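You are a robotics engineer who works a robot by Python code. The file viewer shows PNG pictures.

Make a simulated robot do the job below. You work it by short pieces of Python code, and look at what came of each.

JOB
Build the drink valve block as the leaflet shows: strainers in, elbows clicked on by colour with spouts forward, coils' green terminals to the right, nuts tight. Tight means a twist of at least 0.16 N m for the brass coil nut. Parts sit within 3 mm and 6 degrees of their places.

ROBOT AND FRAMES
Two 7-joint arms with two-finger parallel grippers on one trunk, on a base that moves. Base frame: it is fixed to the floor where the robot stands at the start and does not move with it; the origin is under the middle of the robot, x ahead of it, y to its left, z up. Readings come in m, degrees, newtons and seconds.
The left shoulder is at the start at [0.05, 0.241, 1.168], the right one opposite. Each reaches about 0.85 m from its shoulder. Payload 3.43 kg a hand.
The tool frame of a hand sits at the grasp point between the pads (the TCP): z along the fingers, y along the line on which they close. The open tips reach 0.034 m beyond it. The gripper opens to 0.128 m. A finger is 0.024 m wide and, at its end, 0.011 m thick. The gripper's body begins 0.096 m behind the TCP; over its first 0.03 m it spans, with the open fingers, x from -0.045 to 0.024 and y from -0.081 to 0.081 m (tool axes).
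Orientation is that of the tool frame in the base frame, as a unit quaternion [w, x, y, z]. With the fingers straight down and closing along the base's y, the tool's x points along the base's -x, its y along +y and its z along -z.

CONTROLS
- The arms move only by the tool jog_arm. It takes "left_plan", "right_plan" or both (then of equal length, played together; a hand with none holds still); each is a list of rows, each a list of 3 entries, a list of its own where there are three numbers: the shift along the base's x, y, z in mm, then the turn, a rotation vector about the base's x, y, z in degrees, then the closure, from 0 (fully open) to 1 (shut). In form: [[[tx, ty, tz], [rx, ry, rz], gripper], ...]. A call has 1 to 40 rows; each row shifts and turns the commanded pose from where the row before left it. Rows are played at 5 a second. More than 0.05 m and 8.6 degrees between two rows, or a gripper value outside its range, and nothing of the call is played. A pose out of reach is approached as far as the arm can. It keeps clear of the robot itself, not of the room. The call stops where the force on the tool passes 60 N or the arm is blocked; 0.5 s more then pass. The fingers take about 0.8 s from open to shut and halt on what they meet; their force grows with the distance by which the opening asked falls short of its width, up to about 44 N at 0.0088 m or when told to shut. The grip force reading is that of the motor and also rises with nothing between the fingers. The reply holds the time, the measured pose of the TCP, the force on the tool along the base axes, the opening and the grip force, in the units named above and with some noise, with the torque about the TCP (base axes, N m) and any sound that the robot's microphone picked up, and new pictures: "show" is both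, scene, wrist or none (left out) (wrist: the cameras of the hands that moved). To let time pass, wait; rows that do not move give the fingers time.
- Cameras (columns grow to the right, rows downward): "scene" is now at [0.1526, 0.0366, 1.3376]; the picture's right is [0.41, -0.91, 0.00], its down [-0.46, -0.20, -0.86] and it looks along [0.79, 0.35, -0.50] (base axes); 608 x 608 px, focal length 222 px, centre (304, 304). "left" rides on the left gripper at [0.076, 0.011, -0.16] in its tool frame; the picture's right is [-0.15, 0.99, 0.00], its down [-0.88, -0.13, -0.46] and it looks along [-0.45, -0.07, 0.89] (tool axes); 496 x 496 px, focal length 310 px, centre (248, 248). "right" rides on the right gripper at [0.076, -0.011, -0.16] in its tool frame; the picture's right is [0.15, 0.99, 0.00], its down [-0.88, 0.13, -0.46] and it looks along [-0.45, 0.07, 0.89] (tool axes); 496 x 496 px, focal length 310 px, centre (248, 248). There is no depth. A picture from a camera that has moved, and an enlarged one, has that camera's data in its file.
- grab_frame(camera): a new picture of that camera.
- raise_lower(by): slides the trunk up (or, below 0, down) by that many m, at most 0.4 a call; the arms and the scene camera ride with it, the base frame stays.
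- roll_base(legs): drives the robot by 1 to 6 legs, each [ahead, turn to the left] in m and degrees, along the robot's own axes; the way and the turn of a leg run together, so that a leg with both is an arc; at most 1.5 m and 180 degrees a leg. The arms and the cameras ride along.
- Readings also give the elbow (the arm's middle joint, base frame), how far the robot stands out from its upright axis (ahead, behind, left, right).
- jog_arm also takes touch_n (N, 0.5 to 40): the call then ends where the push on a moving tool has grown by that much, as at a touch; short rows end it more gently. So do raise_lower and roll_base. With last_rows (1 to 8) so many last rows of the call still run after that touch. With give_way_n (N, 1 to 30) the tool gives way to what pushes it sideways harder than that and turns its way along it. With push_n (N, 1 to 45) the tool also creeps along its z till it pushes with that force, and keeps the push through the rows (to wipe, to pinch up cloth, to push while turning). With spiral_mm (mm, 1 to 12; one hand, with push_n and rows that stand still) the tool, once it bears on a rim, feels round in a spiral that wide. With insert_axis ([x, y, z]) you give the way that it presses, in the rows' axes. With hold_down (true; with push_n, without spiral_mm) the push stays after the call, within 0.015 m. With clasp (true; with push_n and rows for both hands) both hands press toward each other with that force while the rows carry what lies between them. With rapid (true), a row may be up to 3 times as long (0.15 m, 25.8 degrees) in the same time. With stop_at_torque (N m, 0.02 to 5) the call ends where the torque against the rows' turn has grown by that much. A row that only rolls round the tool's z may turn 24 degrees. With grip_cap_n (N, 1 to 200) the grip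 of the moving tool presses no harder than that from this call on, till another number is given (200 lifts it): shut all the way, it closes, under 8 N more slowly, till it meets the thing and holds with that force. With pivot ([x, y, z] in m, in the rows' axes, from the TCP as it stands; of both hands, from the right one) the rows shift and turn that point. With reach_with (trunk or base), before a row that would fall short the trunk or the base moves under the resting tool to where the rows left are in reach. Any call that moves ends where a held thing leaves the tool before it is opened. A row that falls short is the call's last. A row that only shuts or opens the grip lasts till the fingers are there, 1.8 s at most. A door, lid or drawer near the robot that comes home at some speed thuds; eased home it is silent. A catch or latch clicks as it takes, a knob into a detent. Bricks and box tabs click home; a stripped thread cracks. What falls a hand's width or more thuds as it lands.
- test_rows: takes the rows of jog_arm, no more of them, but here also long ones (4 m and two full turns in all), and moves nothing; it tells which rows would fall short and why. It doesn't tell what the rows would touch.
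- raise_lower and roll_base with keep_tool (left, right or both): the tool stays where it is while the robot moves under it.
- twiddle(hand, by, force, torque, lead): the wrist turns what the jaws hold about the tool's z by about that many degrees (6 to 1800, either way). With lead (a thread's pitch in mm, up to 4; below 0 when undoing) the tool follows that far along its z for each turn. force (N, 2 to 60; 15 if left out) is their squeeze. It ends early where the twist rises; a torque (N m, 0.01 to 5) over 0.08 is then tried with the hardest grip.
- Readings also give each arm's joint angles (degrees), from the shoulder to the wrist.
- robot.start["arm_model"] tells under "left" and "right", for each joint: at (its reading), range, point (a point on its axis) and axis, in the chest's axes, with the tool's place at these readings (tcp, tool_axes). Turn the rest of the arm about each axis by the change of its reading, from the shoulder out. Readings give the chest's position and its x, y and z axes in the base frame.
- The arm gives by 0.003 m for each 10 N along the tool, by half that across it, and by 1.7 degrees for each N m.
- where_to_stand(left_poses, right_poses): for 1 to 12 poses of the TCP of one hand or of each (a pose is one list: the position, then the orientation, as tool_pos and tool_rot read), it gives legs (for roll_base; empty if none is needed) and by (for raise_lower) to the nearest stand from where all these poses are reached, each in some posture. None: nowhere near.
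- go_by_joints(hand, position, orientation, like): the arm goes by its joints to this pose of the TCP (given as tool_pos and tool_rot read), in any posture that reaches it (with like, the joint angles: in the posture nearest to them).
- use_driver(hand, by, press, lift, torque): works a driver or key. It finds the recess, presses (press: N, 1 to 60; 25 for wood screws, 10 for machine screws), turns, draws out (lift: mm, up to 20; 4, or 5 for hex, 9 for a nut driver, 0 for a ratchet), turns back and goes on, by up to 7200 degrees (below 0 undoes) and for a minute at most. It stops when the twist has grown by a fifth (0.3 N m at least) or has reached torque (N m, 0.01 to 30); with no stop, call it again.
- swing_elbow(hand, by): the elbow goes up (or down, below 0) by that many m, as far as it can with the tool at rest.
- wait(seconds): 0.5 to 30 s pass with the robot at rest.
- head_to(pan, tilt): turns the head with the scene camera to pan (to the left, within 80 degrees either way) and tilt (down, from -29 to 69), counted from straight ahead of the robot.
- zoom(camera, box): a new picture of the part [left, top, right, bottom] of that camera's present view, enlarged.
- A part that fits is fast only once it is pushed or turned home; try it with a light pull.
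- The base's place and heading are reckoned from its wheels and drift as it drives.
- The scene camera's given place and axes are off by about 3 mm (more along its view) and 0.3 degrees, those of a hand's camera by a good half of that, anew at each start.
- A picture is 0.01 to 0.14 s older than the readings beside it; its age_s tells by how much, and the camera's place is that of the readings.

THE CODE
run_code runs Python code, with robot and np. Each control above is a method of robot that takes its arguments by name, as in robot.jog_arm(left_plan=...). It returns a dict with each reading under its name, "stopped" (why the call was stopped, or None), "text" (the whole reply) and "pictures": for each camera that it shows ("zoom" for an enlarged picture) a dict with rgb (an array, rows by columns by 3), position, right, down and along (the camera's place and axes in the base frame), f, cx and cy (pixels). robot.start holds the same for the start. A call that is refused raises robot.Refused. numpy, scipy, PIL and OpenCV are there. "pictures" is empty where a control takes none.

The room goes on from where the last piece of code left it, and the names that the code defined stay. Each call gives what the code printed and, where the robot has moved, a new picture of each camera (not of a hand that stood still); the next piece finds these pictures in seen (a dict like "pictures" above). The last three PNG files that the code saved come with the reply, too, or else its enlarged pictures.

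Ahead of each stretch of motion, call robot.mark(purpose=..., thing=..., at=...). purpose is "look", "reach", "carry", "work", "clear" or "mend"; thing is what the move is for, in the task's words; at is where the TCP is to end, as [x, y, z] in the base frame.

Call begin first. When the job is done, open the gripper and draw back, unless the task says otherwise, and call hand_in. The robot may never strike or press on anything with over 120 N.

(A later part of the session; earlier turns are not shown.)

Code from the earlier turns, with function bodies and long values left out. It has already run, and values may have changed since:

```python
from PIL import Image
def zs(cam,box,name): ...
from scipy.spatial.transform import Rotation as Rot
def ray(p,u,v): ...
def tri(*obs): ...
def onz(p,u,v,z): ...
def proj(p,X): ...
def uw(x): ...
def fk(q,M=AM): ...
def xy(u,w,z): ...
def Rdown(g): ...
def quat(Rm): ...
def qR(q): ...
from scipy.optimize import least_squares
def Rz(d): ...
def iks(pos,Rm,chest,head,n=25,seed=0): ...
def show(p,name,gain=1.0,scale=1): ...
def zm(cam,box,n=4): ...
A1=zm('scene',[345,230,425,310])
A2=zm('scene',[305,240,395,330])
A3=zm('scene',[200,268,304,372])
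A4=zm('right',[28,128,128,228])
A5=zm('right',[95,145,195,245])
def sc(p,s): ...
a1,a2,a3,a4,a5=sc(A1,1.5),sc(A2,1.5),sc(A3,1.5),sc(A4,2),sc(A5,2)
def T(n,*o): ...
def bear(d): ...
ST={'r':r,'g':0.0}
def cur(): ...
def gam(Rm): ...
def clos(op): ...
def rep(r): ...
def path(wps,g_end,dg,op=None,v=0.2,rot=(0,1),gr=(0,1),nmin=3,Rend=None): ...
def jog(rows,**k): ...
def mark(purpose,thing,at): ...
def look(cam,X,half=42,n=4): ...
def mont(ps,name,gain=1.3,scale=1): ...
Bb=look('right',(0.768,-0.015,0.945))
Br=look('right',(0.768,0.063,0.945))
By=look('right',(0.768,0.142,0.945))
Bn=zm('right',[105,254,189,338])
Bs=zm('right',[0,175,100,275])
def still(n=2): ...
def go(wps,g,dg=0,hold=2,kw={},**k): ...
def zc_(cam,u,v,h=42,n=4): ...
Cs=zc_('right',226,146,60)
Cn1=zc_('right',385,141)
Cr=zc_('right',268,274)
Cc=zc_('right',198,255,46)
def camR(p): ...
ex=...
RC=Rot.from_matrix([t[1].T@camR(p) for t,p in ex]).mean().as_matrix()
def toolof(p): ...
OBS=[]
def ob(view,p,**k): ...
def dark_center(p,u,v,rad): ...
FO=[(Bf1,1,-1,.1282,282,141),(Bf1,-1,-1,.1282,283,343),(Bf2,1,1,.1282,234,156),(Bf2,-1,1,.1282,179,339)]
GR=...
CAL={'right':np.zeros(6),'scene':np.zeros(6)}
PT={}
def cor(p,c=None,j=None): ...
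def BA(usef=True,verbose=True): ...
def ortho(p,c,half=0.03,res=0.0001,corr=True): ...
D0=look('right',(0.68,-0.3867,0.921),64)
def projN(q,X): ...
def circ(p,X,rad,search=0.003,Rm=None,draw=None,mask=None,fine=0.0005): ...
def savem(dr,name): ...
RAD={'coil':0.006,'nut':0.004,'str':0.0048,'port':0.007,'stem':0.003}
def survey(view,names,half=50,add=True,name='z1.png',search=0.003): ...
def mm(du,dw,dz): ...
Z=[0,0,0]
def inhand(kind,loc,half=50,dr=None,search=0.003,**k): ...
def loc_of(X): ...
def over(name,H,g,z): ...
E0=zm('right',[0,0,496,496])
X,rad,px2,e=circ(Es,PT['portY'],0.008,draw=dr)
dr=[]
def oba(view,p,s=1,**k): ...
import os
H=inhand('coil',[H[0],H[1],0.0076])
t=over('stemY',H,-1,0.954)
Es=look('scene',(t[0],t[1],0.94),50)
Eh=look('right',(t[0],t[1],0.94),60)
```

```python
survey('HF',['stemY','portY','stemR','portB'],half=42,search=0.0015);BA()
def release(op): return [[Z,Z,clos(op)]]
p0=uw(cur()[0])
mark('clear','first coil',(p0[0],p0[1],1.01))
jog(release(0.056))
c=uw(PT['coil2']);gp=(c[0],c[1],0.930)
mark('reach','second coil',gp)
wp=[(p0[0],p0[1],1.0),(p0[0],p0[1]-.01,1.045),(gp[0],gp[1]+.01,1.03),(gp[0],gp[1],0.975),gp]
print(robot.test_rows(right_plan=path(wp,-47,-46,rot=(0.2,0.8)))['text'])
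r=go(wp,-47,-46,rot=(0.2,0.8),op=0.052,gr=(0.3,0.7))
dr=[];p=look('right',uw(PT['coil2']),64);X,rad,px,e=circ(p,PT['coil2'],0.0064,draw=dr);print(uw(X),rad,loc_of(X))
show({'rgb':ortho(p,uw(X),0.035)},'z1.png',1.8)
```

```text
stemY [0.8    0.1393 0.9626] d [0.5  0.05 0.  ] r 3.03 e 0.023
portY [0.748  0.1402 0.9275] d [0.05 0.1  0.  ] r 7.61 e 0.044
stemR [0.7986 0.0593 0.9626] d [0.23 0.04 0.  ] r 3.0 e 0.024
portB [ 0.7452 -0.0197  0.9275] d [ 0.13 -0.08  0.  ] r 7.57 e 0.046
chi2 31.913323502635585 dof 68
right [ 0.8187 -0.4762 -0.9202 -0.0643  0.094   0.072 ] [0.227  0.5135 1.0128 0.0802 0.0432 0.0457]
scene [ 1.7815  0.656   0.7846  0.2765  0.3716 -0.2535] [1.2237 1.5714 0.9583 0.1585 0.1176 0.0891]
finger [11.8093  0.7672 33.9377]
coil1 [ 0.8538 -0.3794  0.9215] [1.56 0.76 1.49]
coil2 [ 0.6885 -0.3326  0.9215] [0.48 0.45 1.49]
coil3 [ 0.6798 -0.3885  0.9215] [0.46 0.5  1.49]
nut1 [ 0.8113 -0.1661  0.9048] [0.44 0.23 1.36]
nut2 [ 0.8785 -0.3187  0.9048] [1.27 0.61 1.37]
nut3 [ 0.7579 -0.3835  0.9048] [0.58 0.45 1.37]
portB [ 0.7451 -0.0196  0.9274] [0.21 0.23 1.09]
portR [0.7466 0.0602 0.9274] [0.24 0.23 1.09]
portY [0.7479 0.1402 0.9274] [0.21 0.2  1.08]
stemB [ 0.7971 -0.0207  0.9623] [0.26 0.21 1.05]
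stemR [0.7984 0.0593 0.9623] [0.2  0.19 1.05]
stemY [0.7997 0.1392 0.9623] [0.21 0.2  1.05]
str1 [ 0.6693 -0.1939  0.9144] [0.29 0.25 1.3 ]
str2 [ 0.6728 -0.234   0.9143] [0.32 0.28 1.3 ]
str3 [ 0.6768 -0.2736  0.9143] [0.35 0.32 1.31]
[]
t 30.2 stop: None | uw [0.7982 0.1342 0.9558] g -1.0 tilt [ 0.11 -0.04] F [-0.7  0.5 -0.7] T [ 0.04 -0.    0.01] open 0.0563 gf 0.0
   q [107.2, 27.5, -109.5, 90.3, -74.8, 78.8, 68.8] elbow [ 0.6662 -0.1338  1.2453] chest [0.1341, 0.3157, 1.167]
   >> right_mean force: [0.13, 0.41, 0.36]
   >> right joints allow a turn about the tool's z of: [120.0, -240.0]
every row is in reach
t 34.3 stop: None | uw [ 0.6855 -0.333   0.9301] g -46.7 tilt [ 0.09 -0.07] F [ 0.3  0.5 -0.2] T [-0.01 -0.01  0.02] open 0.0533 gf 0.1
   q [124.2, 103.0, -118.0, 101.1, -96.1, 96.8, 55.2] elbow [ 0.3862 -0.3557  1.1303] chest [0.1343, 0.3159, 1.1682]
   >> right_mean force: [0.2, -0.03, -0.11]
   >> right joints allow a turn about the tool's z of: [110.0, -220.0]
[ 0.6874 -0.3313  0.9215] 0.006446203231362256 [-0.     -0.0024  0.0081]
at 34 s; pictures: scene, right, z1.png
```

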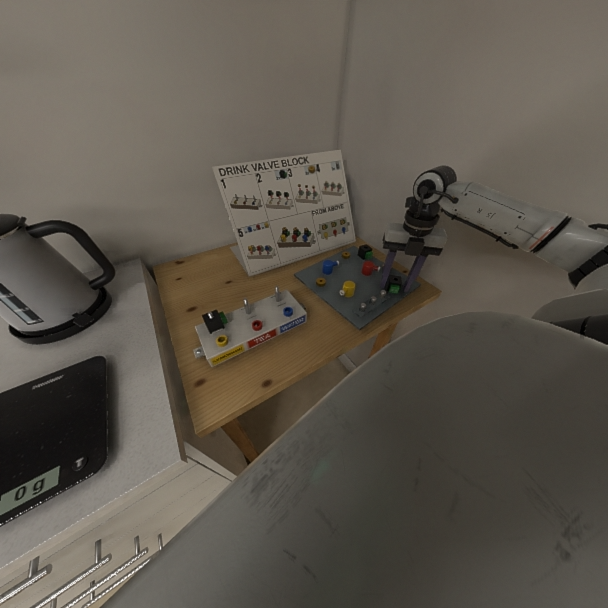

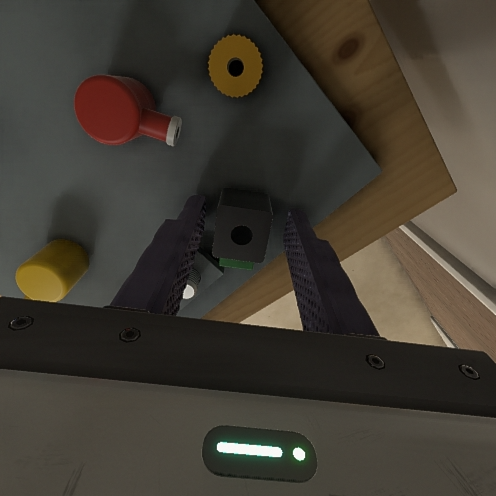

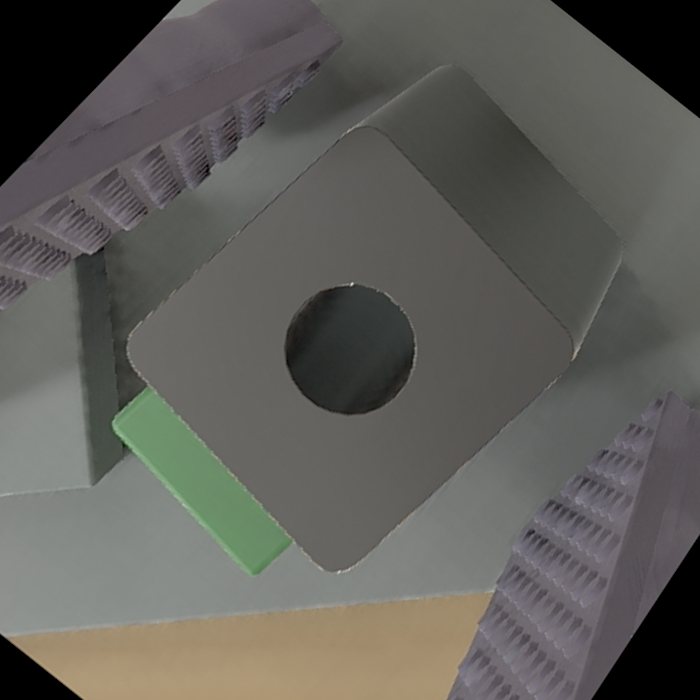

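```python
RAD['str']=0.0057
survey('HG',['coil2','nut3'],half=45);BA()
def grab(X,pre,cap=30,dz=0.):
    d=uw(X-cur()[0])*1000
    return jog([[mm(d[0],d[1],dz),Z,clos(pre)],[Z,Z,1.0],[Z,Z,1.0],[Z,Z,1.0]],grip_cap_n=cap)
r=grab(PT['coil2'],0.044)
dr=[];H=inhand('coil',loc_of(PT['coil2']),dr=dr);savem(dr,'z1.png')
```

```text
coil2 [ 0.6874 -0.3313  0.9215] d [-1.09  1.29  0.  ] r 6.47 e 0.025
nut3 [ 0.7576 -0.3836  0.9048] d [-0.25 -0.08  0.  ] r 4.31 e 0.01
chi2 35.884678432669226 dof 72
right [ 0.8395 -0.6751 -1.3655 -0.1191  0.0827  0.0785] [0.2136 0.5013 0.9271 0.0733 0.0426 0.0444]
scene [ 1.4503  0.1022  0.4532  0.2541  0.411  -0.3142] [1.1898 1.5364 0.9135 0.155  0.1138 0.08  ]
finger [11.8412  0.9204 34.0182]
coil1 [ 0.8528 -0.3781  0.9232] [1.26 0.64 1.05]
coil2 [ 0.6882 -0.3319  0.9232] [0.21 0.19 1.04]
coil3 [ 0.6796 -0.3877  0.9232] [0.23 0.25 1.05]
nut1 [ 0.8112 -0.1662  0.9053] [0.29 0.22 1.09]
nut2 [ 0.8786 -0.3188  0.9053] [1.16 0.56 1.09]
nut3 [ 0.7579 -0.3837  0.9053] [0.23 0.22 1.08]
portB [ 0.7452 -0.0197  0.9276] [0.2  0.22 1.06]
portR [0.7466 0.0601 0.9276] [0.23 0.23 1.06]
portY [0.748  0.1402 0.9276] [0.2  0.2  1.06]
stemB [ 0.7972 -0.0208  0.9625] [0.23 0.2  1.03]
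stemR [0.7985 0.0592 0.9625] [0.18 0.19 1.03]
stemY [0.7998 0.1393 0.9625] [0.2  0.2  1.03]
str1 [ 0.6692 -0.1938  0.9152] [0.22 0.21 1.07]
str2 [ 0.6728 -0.2339  0.9151] [0.23 0.23 1.08]
str3 [ 0.6767 -0.2734  0.9151] [0.26 0.25 1.08]
[('stemY', 'HB', [0.1, 2.0])]
t 35.8 stop: None | uw [ 0.6892 -0.332   0.9279] g -46.7 tilt [0. 0.] F [ 0.8 -0.1  0.4] T [ 0.02  0.01 -0.03] open 0.0313 gf 26.7
   q [124.0, 102.1, -118.2, 100.6, -95.8, 96.3, 55.4] elbow [ 0.392  -0.3587  1.1339] chest [0.1344, 0.316, 1.1682]
   >> right_mean force: [0.07, 0.69, 0.27]
   >> right joints allow a turn about the tool's z of: [110.0, -220.0]
in hand [-0.69 -0.16  5.07] r 6.36 e 0.026 at [ 0.6877 -0.331   0.9232]
at 36 s; pictures: scene, right, z1.png
```

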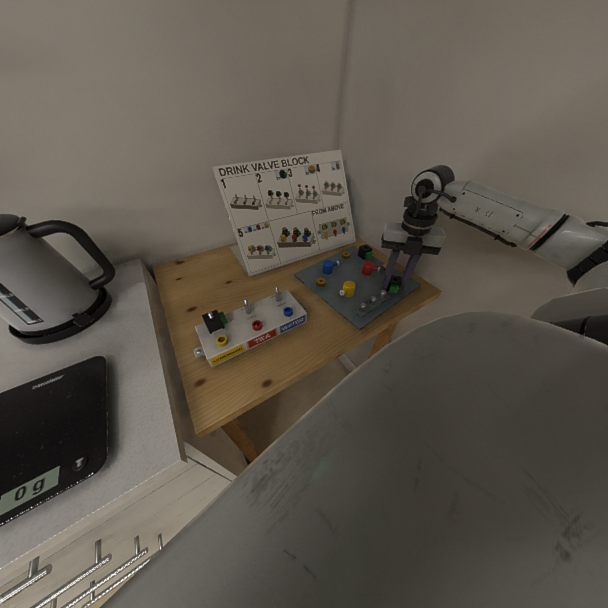

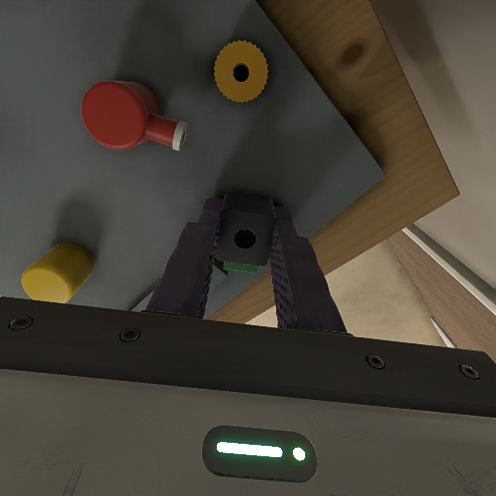

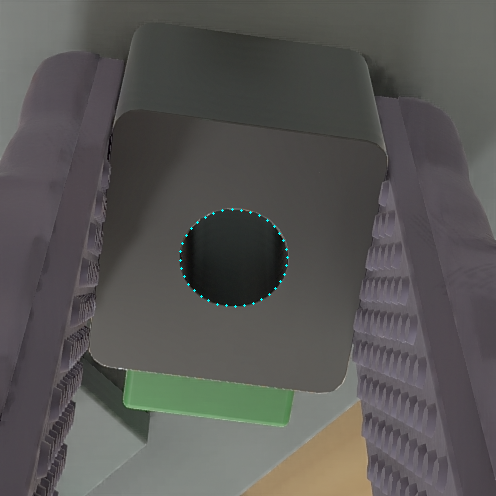

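```python
H=inhand('coil',[H[0],H[1],0.0056])
t=over('stemR',H,89,1.012);print(t)
mark('carry','second coil onto the tea stem',(t[0],t[1],0.955))
p0=uw(cur()[0])
wp=[(p0[0],p0[1],0.98),(p0[0]+.005,p0[1]+.02,1.04),(t[0]-.005,t[1]-.02,1.05),t]
print(robot.test_rows(right_plan=path(wp,89,136,rot=(0.12,0.92)))['text'])
r=go(wp,89,136,rot=(0.12,0.92),hold=3)
H=inhand('coil',H)
Es=look('scene',(t[0],t[1],0.96),50);show(Es,'z2.png',1.4,1.5)
X,rad,px,e=circ(Es,cur()[0]+cur()[1]@H,0.0064);print('scene says',uw(X),rad,'stem',uw(PT['stemR']))
```

```text
in hand [-0.93 -0.13  5.6 ] r 6.39 e 0.026 at [ 0.6875 -0.3309  0.9227]
(np.float64(0.7986140025574578), np.float64(0.060130282798353925), 1.012)
every row is in reach
t 40.9 stop: None | uw [0.8003 0.0624 1.0113] g 88.9 tilt [0.05 0.15] F [-0.5  0.3 -1.2] T [-0.05  0.02  0.  ] open 0.0313 gf 26.5
   q [111.6, 39.7, -105.4, 94.7, -73.6, 87.3, -27.7] elbow [ 0.6398 -0.1918  1.2551] chest [0.1345, 0.3168, 1.168]
   >> right_mean force: [-0.04, 0.02, -0.95]
   >> right joints allow a turn about the tool's z of: [210.0, -140.0]
in hand [-0.83 -0.14  5.6 ] r 6.44 e 0.049 at [0.7999 0.0593 1.0063]
scene says [0.7973 0.0648 1.0057] 0.00627814378388327 stem [0.7985 0.0592 0.9625]
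at 41 s; pictures: scene, right, z2.png
```

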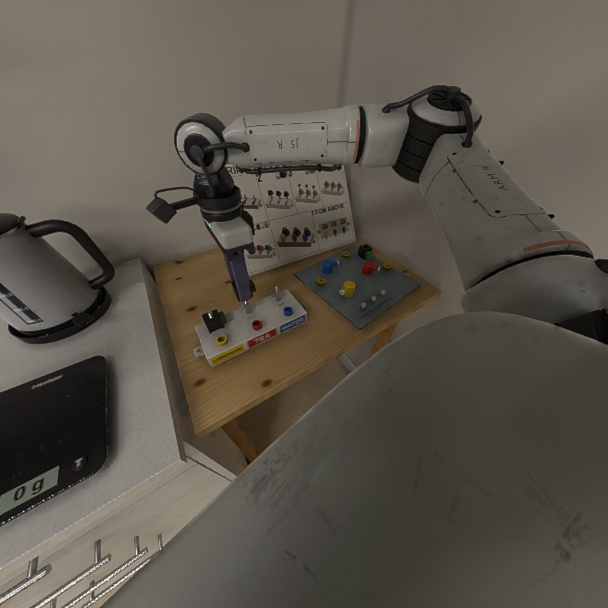

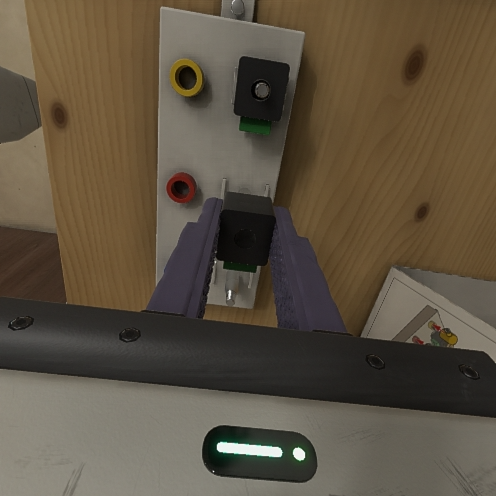

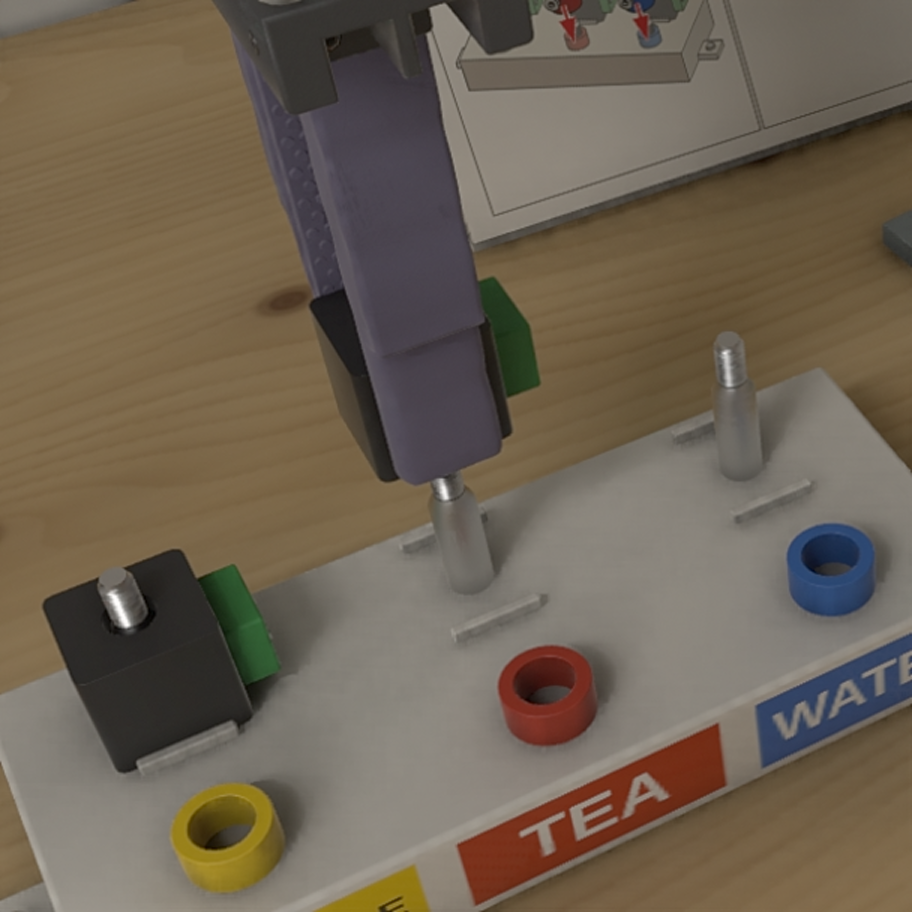

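```python
def settle(verbose=False):
    hist=[]
    for i in range(25):
        g=robot.grab_frame(camera='right')['pictures']['right'];hist.append(toolof(g)[0])
        if verbose: print(uw(hist[-1]))
        if len(hist)>=3 and np.ptp(hist[-3:],axis=0).max()<0.00015: break
    ST['pose']=toolof(g);return len(hist)
def cur(): return ST['pose']
def rep(r):
    ST['r']=r;n=settle();p,Rm=cur()
    print('t',r['clock'],'stop:',r['stopped'],'| uw',uw(p),'(read',uw(np.array(r['right_tool_pos'])),n,') g',round(gam(Rm),1),'tilt',np.degrees(uw(Rm[:,2])[:2]).round(2),'F',uw(np.array(r['right_wrist_force'])).round(1),'T',uw(np.array(r['right_torque'])).round(2),'open',r['right_opening'],'gf',r['right_grip_force'])
    print('   q',r['right_joint angles'],'elbow',uw(np.array(r['right_elbow'])))
    std=('clock','left_','right_tool','right_wrist_force','right_torque','right_opening','right_grip_force','right_joint','right_elbow','trunk travel','robot x','stands out','chest ','head pan')
    for l in r['text'].split('\n'):
        if not l.startswith(std): print('   >>',l)
settle(True)
survey('HH',['stemY','portY','portR','stemB'],half=42,search=0.0015);BA(verbose=False)
H=inhand('coil',H)
```

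```text
[0.8001 0.0601 1.0119]
[0.8001 0.0601 1.0119]
[0.8001 0.0601 1.0119]
stemY [0.8    0.1389 0.9625] d [ 0.27 -0.31  0.  ] r 3.49 e 0.088
portY [0.7481 0.1391 0.9276] d [ 0.15 -1.07  0.  ] r 7.58 e 0.042
portR [0.7471 0.059  0.9276] d [ 0.45 -1.14  0.  ] r 7.54 e 0.049
stemB [ 0.7978 -0.022   0.9625] d [ 0.6  -1.17  0.  ] r 3.04 e 0.026
chi2 62.4470643208922 dof 80
right [ 0.8069 -0.6448 -1.5422 -0.1065  0.0837  0.0876] [0.2022 0.4875 0.9117 0.065  0.0409 0.0428]
scene [ 1.8385 -0.0637  0.3487  0.2579  0.3815 -0.317 ] [1.1853 1.5346 0.9072 0.1545 0.1135 0.0781]
finger [11.854   0.9961 34.0874]
[]
in hand [-0.81 -0.18  5.6 ] r 6.46 e 0.045 at [0.7999 0.0593 1.0063]
at 41 s; pictures: z1.png
```

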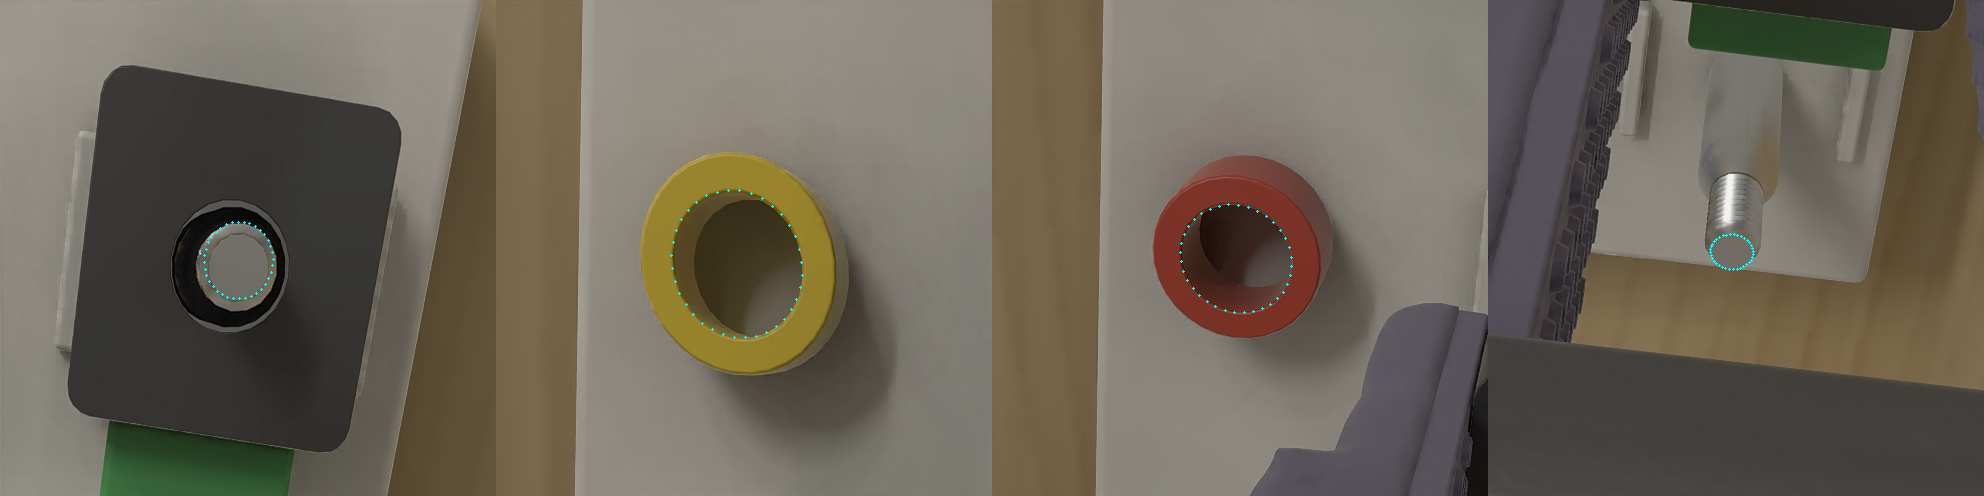

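```python
OBS[:]=[o for o in OBS if o[1]!='HH' and (o[0],o[1]) not in (('stemY','HB'),('stemR','HB'))]
rep(robot.wait(seconds=1.0))
survey('HH',['portY','portR','stemB'],half=42,search=0.0015);BA()
H=inhand('coil',H)
```

```text
t 41.9 stop: None | uw [0.8    0.06   1.0121] (read [0.8003 0.0623 1.0115] 3 ) g 89.1 tilt [0.08 0.27] F [-0.8 -1.1 -0.8] T [-0.01  0.01  0.  ] open 0.0313 gf 26.7
   q [111.6, 39.7, -105.4, 94.6, -73.6, 87.3, -27.7] elbow [ 0.6398 -0.1918  1.2551]
   >> right_mean force: [-0.08, 0.11, -1.23]
portY [0.748  0.1392 0.9277] d [ 0.01 -0.68  0.  ] r 7.59 e 0.034
portR [0.7469 0.0591 0.9277] d [ 0.16 -0.71  0.  ] r 7.53 e 0.047
stemB [ 0.7976 -0.0218  0.9627] d [ 0.3  -0.84  0.  ] r 3.05 e 0.046
chi2 37.06435076348135 dof 74
right [ 0.9742 -0.9799 -1.8924 -0.1979  0.058   0.0848] [0.2141 0.5001 0.919  0.0722 0.0426 0.0444]
scene [ 1.7813 -0.3968  0.0906  0.2601  0.3805 -0.2872] [1.1939 1.5367 0.9158 0.1548 0.1143 0.0797]
finger [11.8829  1.1068 34.154 ]
coil1 [ 0.853  -0.3783  0.9236] [1.26 0.64 1.04]
coil2 [ 0.6882 -0.332   0.9236] [0.21 0.19 1.03]
coil3 [ 0.6796 -0.3876  0.9236] [0.23 0.25 1.04]
nut1 [ 0.8113 -0.1662  0.906 ] [0.29 0.22 1.08]
nut2 [ 0.8787 -0.3189  0.9059] [1.16 0.56 1.08]
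nut3 [ 0.7579 -0.3838  0.9059] [0.23 0.22 1.07]
portB [ 0.7453 -0.0199  0.9281] [0.18 0.22 1.05]
portR [0.7468 0.06   0.9281] [0.17 0.2  1.05]
portY [0.7481 0.14   0.9281] [0.18 0.18 1.05]
stemB [ 0.7974 -0.0209  0.9632] [0.2  0.19 1.03]
stemR [0.7988 0.0591 0.9632] [0.17 0.21 1.03]
stemY [0.8002 0.1391 0.9632] [0.21 0.2  1.03]
str1 [ 0.6692 -0.1938  0.9159] [0.22 0.21 1.06]
str2 [ 0.6728 -0.2338  0.9159] [0.23 0.23 1.06]
str3 [ 0.6767 -0.2733  0.9159] [0.25 0.25 1.07]
[]
in hand [-0.75 -0.11  5.6 ] r 6.47 e 0.043 at [0.7999 0.0593 1.0065]
at 42 s; pictures: scene, z1.png
```

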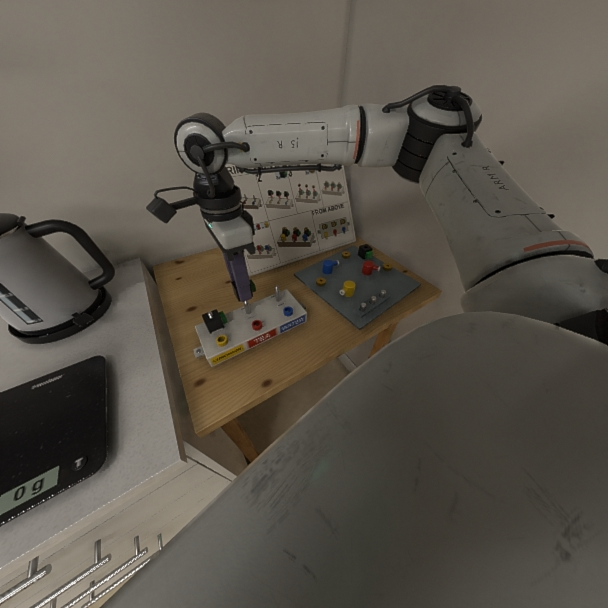

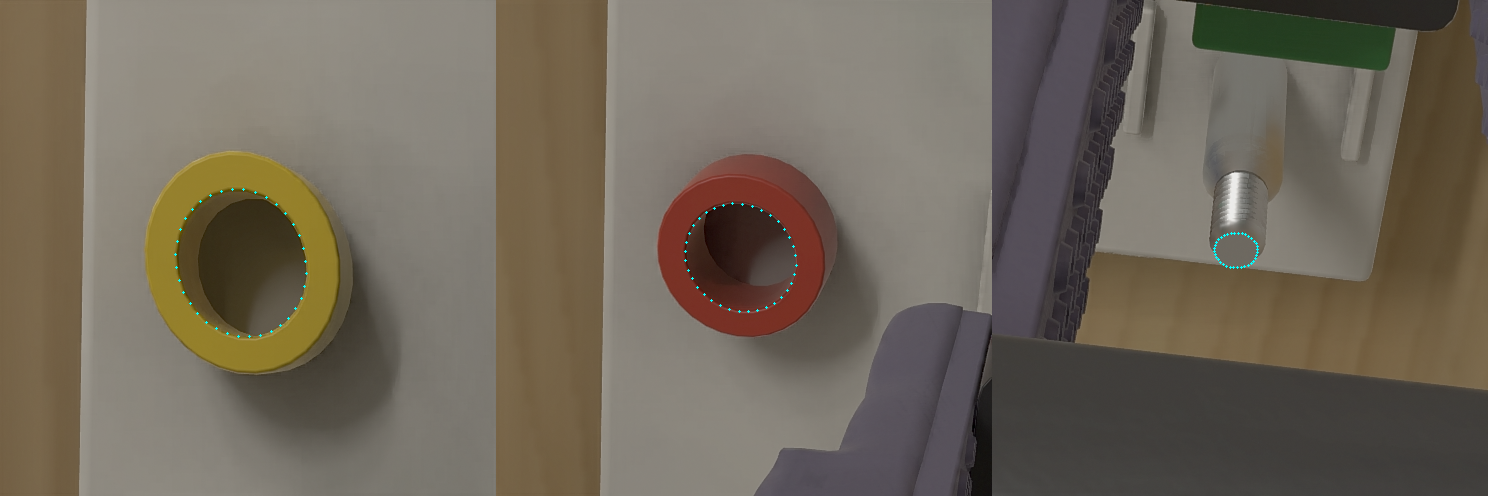

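```python
PAIRS=[(t_[0],{k:v for k,v in p_.items() if k!='rgb'}) for t_,p_ in ex]
PAIRS+=[(xy(*a),{k:v for k,v in p_.items() if k!='rgb'}) for a,p_ in [((0.6836,-0.3865,0.9305),D0),((0.8,0.1343,1.017),E0),((0.7983,0.1342,0.956),Eh),((0.6855,-0.333,0.9301),[o[2] for o in OBS if o[1]=='HG'][0]),((0.8003,0.0623,1.0115),OBS[-1][2])]]
def tcs(): return np.array([(camR(p_)@RC.T).T@(p_['position']-a) for a,p_ in PAIRS])
print(tcs()*1000,tcs().mean(0))
TC=np.clip(tcs().mean(0),[0.0756,-0.0114,-0.1603],[0.0764,-0.0106,-0.1597]);print(TC)
_rep=rep
def rep(r):
    _rep(r);g=robot.grab_frame(camera='right')['pictures']['right'];PAIRS.append((np.array(r['right_tool_pos']),{k:v for k,v in g.items() if k!='rgb'}));ROTS.append(qR(r['right_tool_rot']).T@camR(g))
ROTS=[t_[1].T@camR(p_) for t_,p_ in ex]
BA();settle()
H=inhand('coil',[H[0],H[1],0.004])
t=over('stemR',H,89,0.9495);print(t)
r=go([(t[0],t[1],1.0),(t[0],t[1],0.99),t],89,v=0.025,hold=0,kw=dict(touch_n=8))
Es=look('scene',(t[0],t[1],0.94),50);show(Es,'z2.png',1.4,1.5)
Eh=look('right',(t[0],t[1],0.94),60);show(Eh,'z1.png',1.6,1.5)
H=inhand('coil',H)
```

```text
[[  76.29    -11.2004 -157.8264]
 [  77.4361  -10.7668 -158.9465]
 [  76.1688  -11.266  -159.8871]
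 [  75.3878  -11.3299 -159.453 ]
 [  76.009   -10.6955 -160.0851]
 [  75.1045  -10.9199 -159.3746]
 [  75.744   -11.0717 -159.5661]
 [  76.4283  -11.2786 -158.5282]
 [  74.0293  -11.4101 -159.6678]] [ 0.0758 -0.0111 -0.1593]
[ 0.0758 -0.0111 -0.1597]
chi2 36.14408322469902 dof 74
right [ 0.9857 -1.6337 -0.6828 -0.2011  0.0574  0.0843] [0.2135 0.4992 0.9191 0.0722 0.0426 0.0444]
scene [ 1.7646  0.3401  1.0472  0.2378  0.3821 -0.2944] [1.194  1.5367 0.9157 0.1548 0.1143 0.0797]
finger [11.8173  0.76   33.8036]
coil1 [ 0.8529 -0.3782  0.9222] [1.26 0.64 1.04]
coil2 [ 0.6882 -0.332   0.9222] [0.21 0.19 1.03]
coil3 [ 0.6796 -0.3876  0.9222] [0.23 0.25 1.04]
nut1 [ 0.8113 -0.1662  0.9046] [0.29 0.22 1.08]
nut2 [ 0.8786 -0.3188  0.9045] [1.16 0.56 1.08]
nut3 [ 0.758  -0.3838  0.9045] [0.23 0.22 1.07]
portB [ 0.7453 -0.0199  0.9268] [0.18 0.22 1.05]
portR [0.7468 0.06   0.9267] [0.17 0.2  1.05]
portY [0.7481 0.14   0.9267] [0.18 0.18 1.05]
stemB [ 0.7974 -0.0209  0.9618] [0.2  0.19 1.03]
stemR [0.7988 0.0591 0.9618] [0.17 0.21 1.03]
stemY [0.8002 0.1391 0.9618] [0.21 0.2  1.03]
str1 [ 0.6692 -0.1938  0.9146] [0.22 0.21 1.06]
str2 [ 0.6728 -0.2338  0.9145] [0.23 0.23 1.06]
str3 [ 0.6767 -0.2733  0.9145] [0.25 0.25 1.07]
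[]
in hand [-0.1  -0.21  4.  ] r 6.38 e 0.042 at [0.7998 0.0604 1.0075]
(np.float64(0.7990489866606529), np.float64(0.0592323192320955), 0.9495)
t 45.6 stop: stopped in row 15 (right hand): the force on the tool changed by as much as was asked; the commanded pose now lies on the row's line, as far along as the tool got | uw [0.7985 0.0607 0.9533] (read [0.7989 0.0594 0.9537] 3 ) g 89.0 tilt [-0.01  0.22] F [-2.6  0.7  0.6] T [ 0.   -0.01  0.03] open 0.0313 gf 26.7
   q [106.7, 40.2, -108.7, 96.7, -78.1, 80.8, -26.6] elbow [ 0.6444 -0.1943  1.2323]
   >> right joints allow a turn about the tool's z of: [200.0, -140.0]
   >> stopped in row 15 (right hand): the force on the tool changed by as much as was asked; the commanded pose now lies on the row's line, as far along as the tool got
in hand [-0.25 -0.19  4.  ] r 6.27 e 0.024 at [0.7983 0.0605 0.9493]
at 46 s; pictures: scene, right, z2.png, z1.png
```

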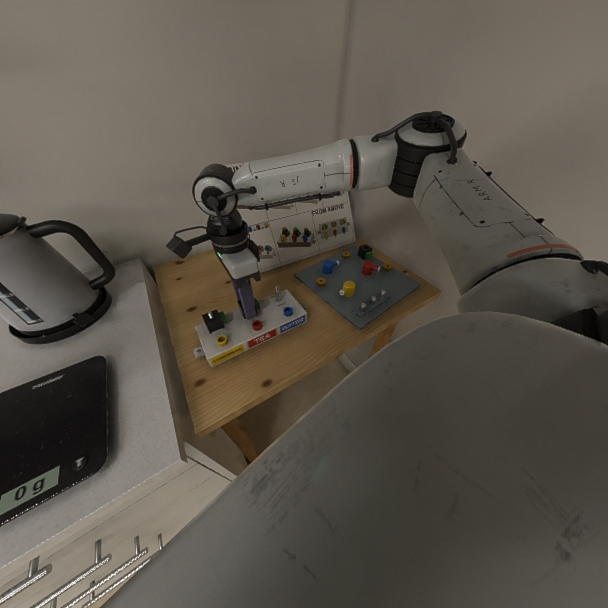

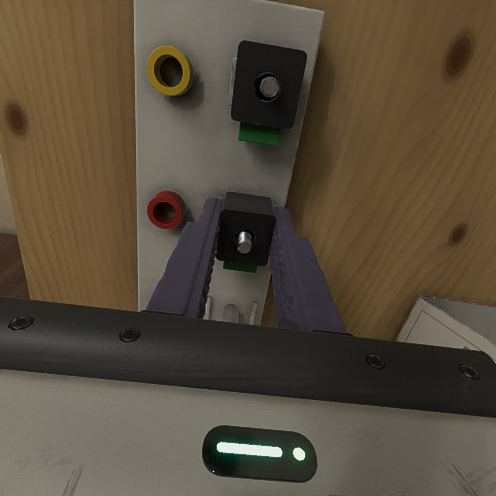

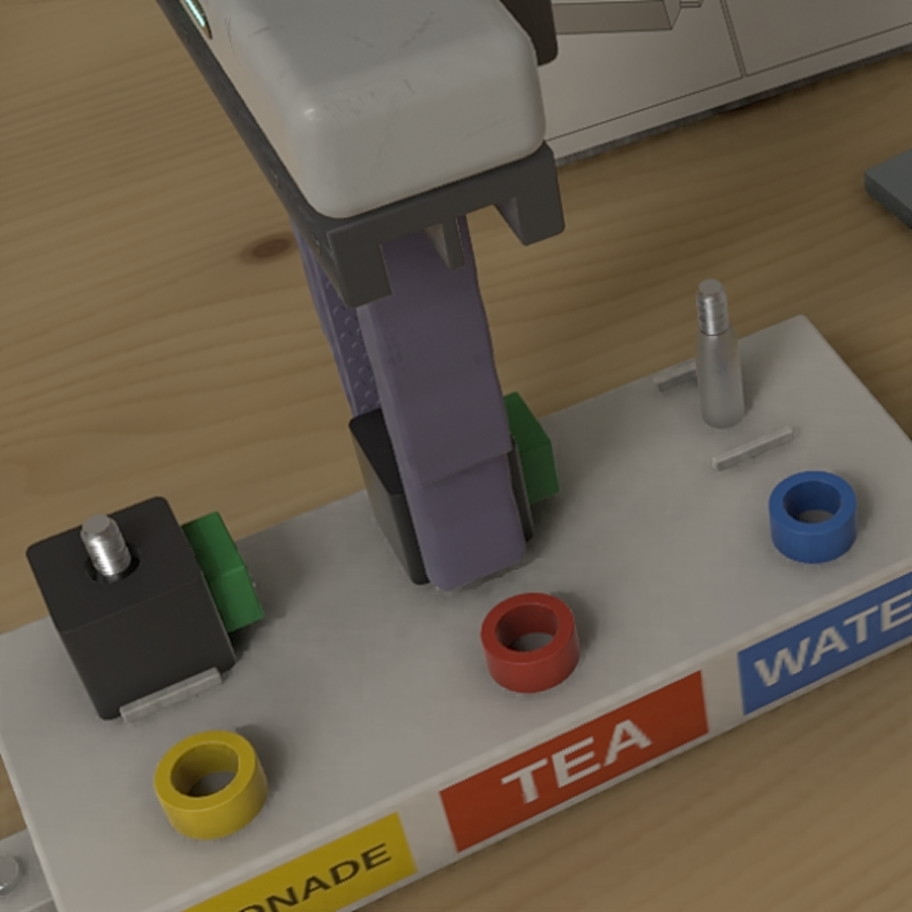

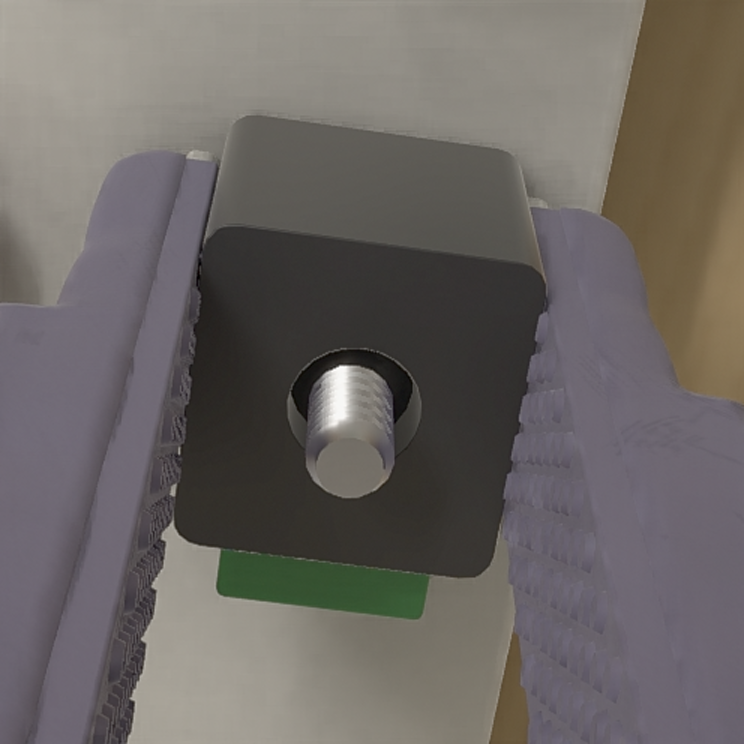

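```python
survey('HI',['portY','portR','stemR'],half=42,search=0.0015,name='z2.png');BA(verbose=False)
s1=cor(a1);X=[onz(s1,u,v,PT['coil1'][2]) for u,v in [(165,181),(246,159),(315,212),(233,238)]]
print([round(bear(X[i]-X[i-1]),1) for i in range(4)])
p0=uw(cur()[0])
mark('clear','second coil',(p0[0],p0[1],1.01))
jog(release(0.042))
c=uw(PT['coil1']);a=np.radians(173.5);gp=(c[0]+.005*np.cos(a),c[1]+.005*np.sin(a),0.931)
mark('reach','third coil',gp)
wp=[(p0[0],p0[1],1.0),(p0[0],p0[1]-.01,1.045),(gp[0],gp[1]+.01,1.03),(gp[0],gp[1],0.975),gp]
tr=robot.test_rows(right_plan=path(wp,83.5,0,rot=(0.2,0.8)))['text'];print(tr)
if tr.startswith('every'):
    r=go(wp,83.5,0,rot=(0.2,0.8),op=0.066,gr=(0.25,0.7))
    p=look('right',uw(PT['coil1']),64);X,rad,px,e=circ(p,PT['coil1'],0.0064,search=0.004);print(uw(X),rad,loc_of(X))
    show({'rgb':ortho(p,uw(X),0.035)},'z1.png',1.8)
```

```text
portY [0.7476 0.1409 0.9267] d [-0.44  0.94  0.  ] r 7.54 e 0.046
portR [0.7464 0.0614 0.9267] d [-0.43  1.45  0.  ] r 7.49 e 0.046
stemR [0.798  0.0607 0.9618] d [-0.88  1.57  0.  ] r 3.02 e 0.026
chi2 63.013125545293 dof 80
right [ 0.9636 -1.0404 -0.0121 -0.0351  0.0602  0.0318] [0.1993 0.4825 0.9078 0.0627 0.0408 0.0427]
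scene [ 2.0369  0.6974  1.3513  0.1975  0.3705 -0.3677] [1.194  1.5357 0.9103 0.1545 0.1143 0.0776]
finger [11.7656  0.5455 33.7011]
[]
[np.float64(-8.0), np.float64(-97.4), np.float64(173.4), np.float64(84.9)]
t 46.7 stop: None | uw [0.7993 0.0587 0.953 ] (read [0.8001 0.0579 0.9546] 3 ) g 88.7 tilt [-0.21 -0.18] F [-0.5 -0.   0.1] T [-0.03 -0.02  0.  ] open 0.0424 gf 0.1
   q [106.6, 40.0, -108.8, 96.4, -78.1, 81.1, -26.4] elbow [ 0.6441 -0.193   1.234 ]
   >> right_mean force: [-0.9, 0.18, 0.28]
   >> right joints allow a turn about the tool's z of: [200.0, -140.0]
every row is in reach
t 50.6 stop: None | uw [ 0.8464 -0.3769  0.9311] (read [ 0.8477 -0.3766  0.9317] 3 ) g 83.5 tilt [ 0.23 -0.09] F [ 0.  -0.1  0.6] T [ 0.    0.04 -0.03] open 0.0645 gf 0.1
   q [101.2, 67.3, -110.4, 49.1, -80.1, 85.0, -93.8] elbow [ 0.5547 -0.3025  1.1878]
   >> right_mean force: [0.58, 0.25, -0.16]
   >> right joints allow a turn about the tool's z of: [260.0, -70.0]
[ 0.8511 -0.3772  0.9218] 0.0063557821157629 [0.0002 0.0047 0.0094]
at 51 s; pictures: scene, right, z2.png, z1.png
```

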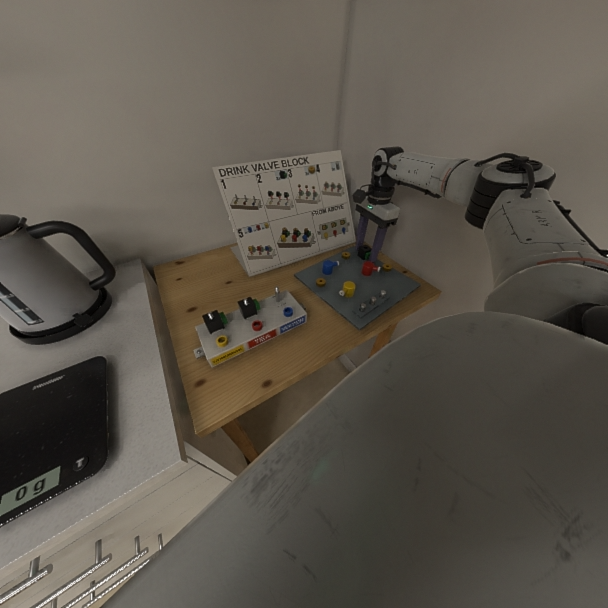

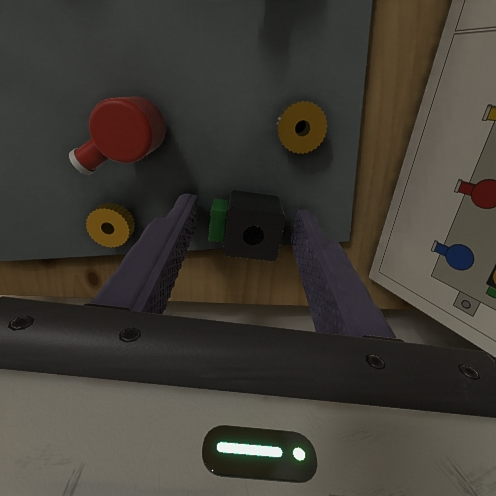

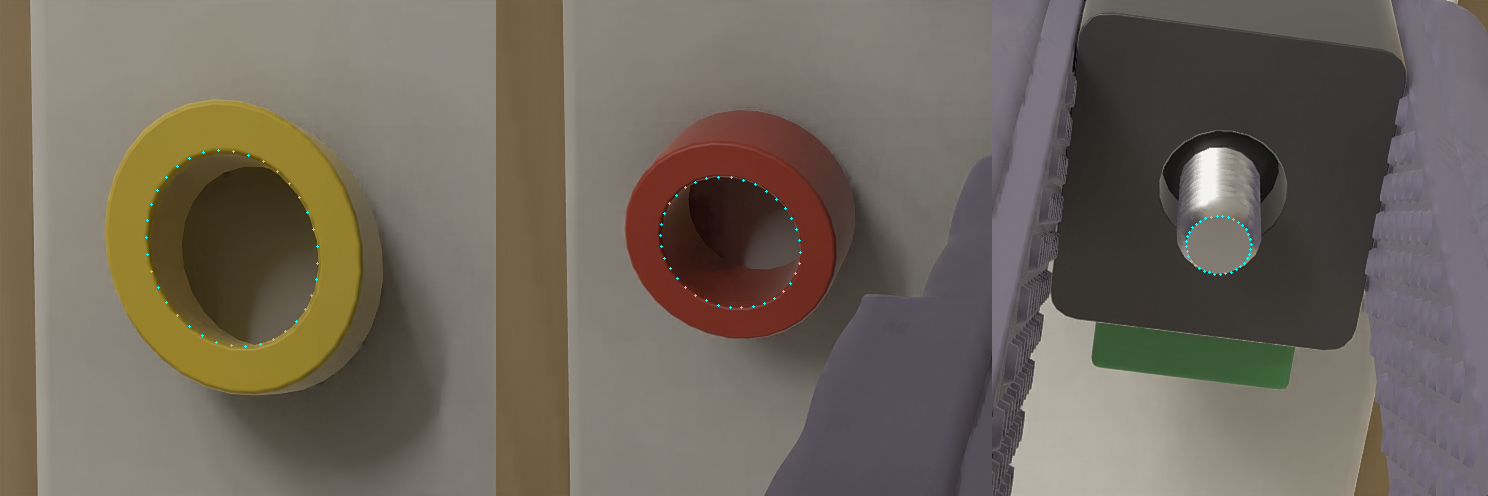

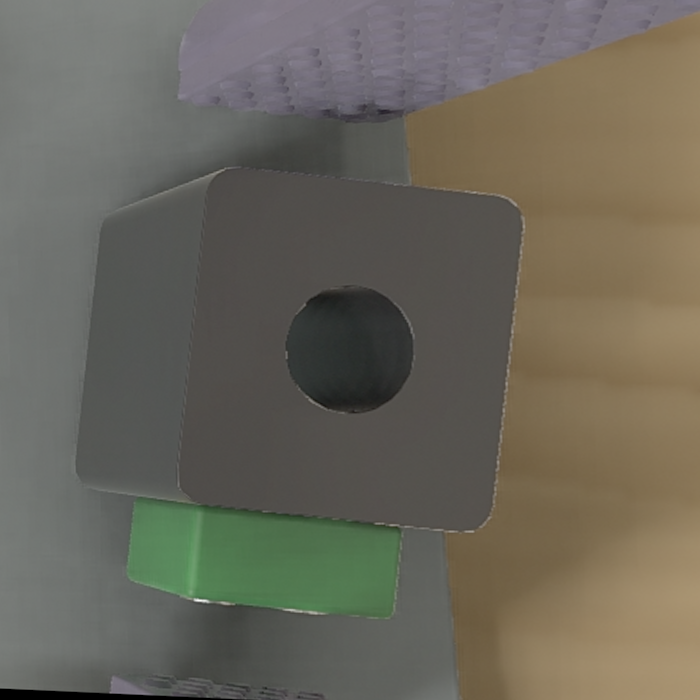

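```python
import inspect
JIT=np.array([.5,.5,.5,.07,.07,.07]);JV={}
def BA(verbose=True):
    names=sorted({o[0] for o in OBS});views=sorted({o[1] for o in OBS})
    X0=[PT.get(n,onz(*[(o[2],o[3],o[4]) for o in OBS if o[0]==n][0],.93))*1000 for n in names]
    x0=np.r_[np.zeros(12),np.zeros(6*len(views)),[12,0,34],np.ravel(X0)];nv=12+6*len(views)
    Ms=np.array([camR(o[2]) for o in OBS]);Ps=np.array([o[2]['position'] for o in OBS])*1000
    ci=np.array([0 if o[2]['cam']=='right' else 1 for o in OBS]);vi=np.array([views.index(o[1]) for o in OBS]);ni=np.array([names.index(o[0]) for o in OBS])
    uv=np.array([[(o[3]-o[2]['cx'])/o[2]['f'],(o[4]-o[2]['cy'])/o[2]['f']] for o in OBS]);ix=names.index
    def f(x):
        C=x[:12].reshape(2,6);J=x[12:nv].reshape(-1,6);fd=x[nv:nv+3];X=x[nv+3:].reshape(-1,3)
        c=C[ci]+J[vi];d=np.einsum('nji,nj->ni',Ms,X[ni]-Ps)-c[:,:3];d=Rot.from_rotvec(-np.radians(c[:,3:])).apply(d)
        res=[((d[:,:2]/d[:,2:]-uv)/0.0004).ravel(),C[0]/[1.8,1.8,2.5,.18,.18,.18],C[1]/[3,3,5,.3,.3,.3],(J/JIT).ravel(),(fd-[12,0,34])/[1,.4,.7]]
        for p,sx,sy,op,u,v in FO:
            t=np.array([sx*fd[0],sy*(op*500+fd[1]),fd[2]]);d=Rot.from_rotvec(-np.radians(C[0,3:])).apply(RC.T@(t-TC*1000)-C[0,:3])
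            res.append((d[:2]/d[2]-[(u-p['cx'])/p['f'],(v-p['cy'])/p['f']])/0.0015)
        for g in GR:
            zz=np.array([X[ix(n)][2] for n in g if n in names]);res.append((zz-zz.mean())/0.1)
        for k in ('port','stem'): res.append((X[ix(k+'B')]+X[ix(k+'Y')]-2*X[ix(k+'R')])/0.05)
        res.append((X[ix('portB')]-X[ix('portY')]-X[ix('stemB')]+X[ix('stemY')])/0.05)
        return np.concatenate(res)
    s=least_squares(f,x0);x=s.x;sd=np.sqrt(np.diag(np.linalg.inv(s.jac.T@s.jac)))
    CAL['right'],CAL['scene']=x[:6],x[6:12]
    for i,n in enumerate(names): PT[n]=x[nv+3+3*i:nv+6+3*i]/1000
    for i,v in enumerate(views): JV[v]=x[12+6*i:18+6*i]
    print('chi2',round(2*s.cost,1),'dof',len(s.fun)-len(x),'right',x[:6],sd[:6],'finger',x[nv:nv+3])
    if verbose:
        for i,n in enumerate(names): print(n,uw(PT[n]),sd[nv+3+3*i:nv+6+3*i].round(2))
        for v in views: print(v,JV[v].round(2))
    e=s.fun[:2*len(OBS)].reshape(-1,2);print([(o[0],o[1],ee.round(1).tolist()) for o,ee in zip(OBS,e) if np.abs(ee).max()>2.5])
survey('HJ',['coil1','nut2','nut3'],half=42);BA()
HJr=zc_('right',115,135,55)
r=jog([[Z,Z,1.0]]*3,grip_cap_n=30)
H=inhand('coil',loc_of(PT['coil1']))
t=over('stemB',H,179,1.016);print(t)
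p0=uw(cur()[0])
wp=[(p0[0],p0[1],0.98),(p0[0]-.005,p0[1]+.02,1.04),(t[0]+.003,t[1]-.02,1.045),t]
tr=robot.test_rows(right_plan=path(wp,179,95,rot=(0.2,0.92)))['text'];print(tr)
if tr.startswith('every') and 0.04<r['right_opening']<0.046:
    mark('carry','third coil onto the water stem',(t[0],t[1],0.957))
    r=go(wp,179,95,rot=(0.2,0.92),hold=2)
    H=inhand('coil',H)
    Es=look('scene',(t[0],t[1],0.96),50);show(Es,'z2.png',1.4,1.5)
```

```text
coil1 [ 0.8511 -0.3773  0.9218] d [-1.52  0.38  0.  ] r 6.35 e 0.036
nut2 [ 0.8768 -0.3181  0.9038] d [-1.64  0.46  0.  ] r 4.3 e 0.002
nut3 [ 0.7566 -0.3835  0.9038] d [-1.23  0.14  0.  ] r 4.29 e 0.005
chi2 40.0 dof 95 right [ 1.1815 -1.1462  0.5923 -0.0282 -0.0003  0.0493] [0.2306 0.4207 0.8217 0.0716 0.0525 0.0549] finger [11.7421  0.3554 33.8417]
coil1 [ 0.8518 -0.3773  0.9216] [0.41 0.36 0.94]
coil2 [ 0.6879 -0.3319  0.9216] [0.31 0.32 0.93]
coil3 [ 0.6792 -0.3874  0.9216] [0.36 0.38 0.94]
nut1 [ 0.8108 -0.1663  0.9035] [0.33 0.28 0.95]
nut2 [ 0.8775 -0.3183  0.9035] [0.41 0.34 0.95]
nut3 [ 0.7574 -0.3835  0.9035] [0.34 0.34 0.94]
portB [ 0.7452 -0.0202  0.9251] [0.27 0.27 0.93]
portR [0.7465 0.0598 0.9251] [0.24 0.26 0.92]
portY [0.7477 0.1398 0.9252] [0.27 0.27 0.93]
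stemB [ 0.7972 -0.0211  0.9603] [0.28 0.25 0.9 ]
stemR [0.7985 0.0589 0.9603] [0.25 0.24 0.9 ]
stemY [0.7997 0.1389 0.9603] [0.27 0.27 0.9 ]
str1 [ 0.6689 -0.194   0.9136] [0.27 0.29 0.93]
str2 [ 0.6725 -0.234   0.9136] [0.28 0.3  0.93]
str3 [ 0.6764 -0.2735  0.9136] [0.3  0.31 0.93]
HA [ 0.26 -0.16 -0.02  0.03  0.03 -0.02]
HB [ 0.07  0.11 -0.04 -0.   -0.02 -0.03]
HC [-0.22  0.19  0.03 -0.05 -0.02 -0.02]
HD [-0.37 -0.58 -0.03  0.04 -0.02  0.  ]
HE [ 0.29 -0.08 -0.12  0.01  0.06 -0.04]
HF [ 0.16 -0.06  0.12 -0.01  0.04 -0.02]
HG [-0.    0.05  0.26 -0.01  0.   -0.  ]
HH [-0.16 -0.65  0.02  0.04 -0.04  0.07]
HI [ 0.25  0.86 -0.32 -0.04 -0.01  0.04]
HJ [ 0.57  0.06 -0.05 -0.    0.04  0.  ]
SA [ 0.05  0.01  0.02  0.01  0.02 -0.02]
[]
t 52.4 stop: None | uw [ 0.8458 -0.3747  0.9316] (read [ 0.8466 -0.3773  0.9331] 3 ) g 83.5 tilt [ 0.28 -0.08] F [-0.6 -0.8 -0.2] T [-0.04  0.01  0.  ] open 0.0433 gf 28.6
   q [101.3, 67.5, -110.4, 49.6, -80.3, 85.0, -93.5] elbow [ 0.5569 -0.3024  1.1896]
   >> right_mean force: [0.22, 0.02, 0.1]
   >> right joints allow a turn about the tool's z of: [260.0, -70.0]
in hand [-0.59  5.   10.08] r 6.34 e 0.046 at [ 0.8508 -0.3759  0.9216]
(np.float64(0.7964757867324784), np.float64(-0.02613141427861904), 1.016)
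every row is in reach
t 56.3 stop: None | uw [ 0.7978 -0.0274  1.015 ] (read [ 0.7974 -0.0262  1.015 ] 3 ) g 179.2 tilt [-0.36  0.07] F [ 0.5  0.  -0.9] T [-0.   -0.02  0.01] open 0.0433 gf 28.6
   q [112.4, 53.1, -104.8, 98.2, -76.1, 91.7, -126.6] elbow [ 0.5998 -0.2573  1.2387]
   >> right_mean force: [-0.17, 0.36, -1.24]
   >> right joints allow a turn about the tool's z of: [310.0, -40.0]
in hand [-0.56  5.08 10.08] r 6.42 e 0.039 at [ 0.7983 -0.0223  1.005 ]
at 56 s; pictures: scene, right, z1.png, z2.png
```

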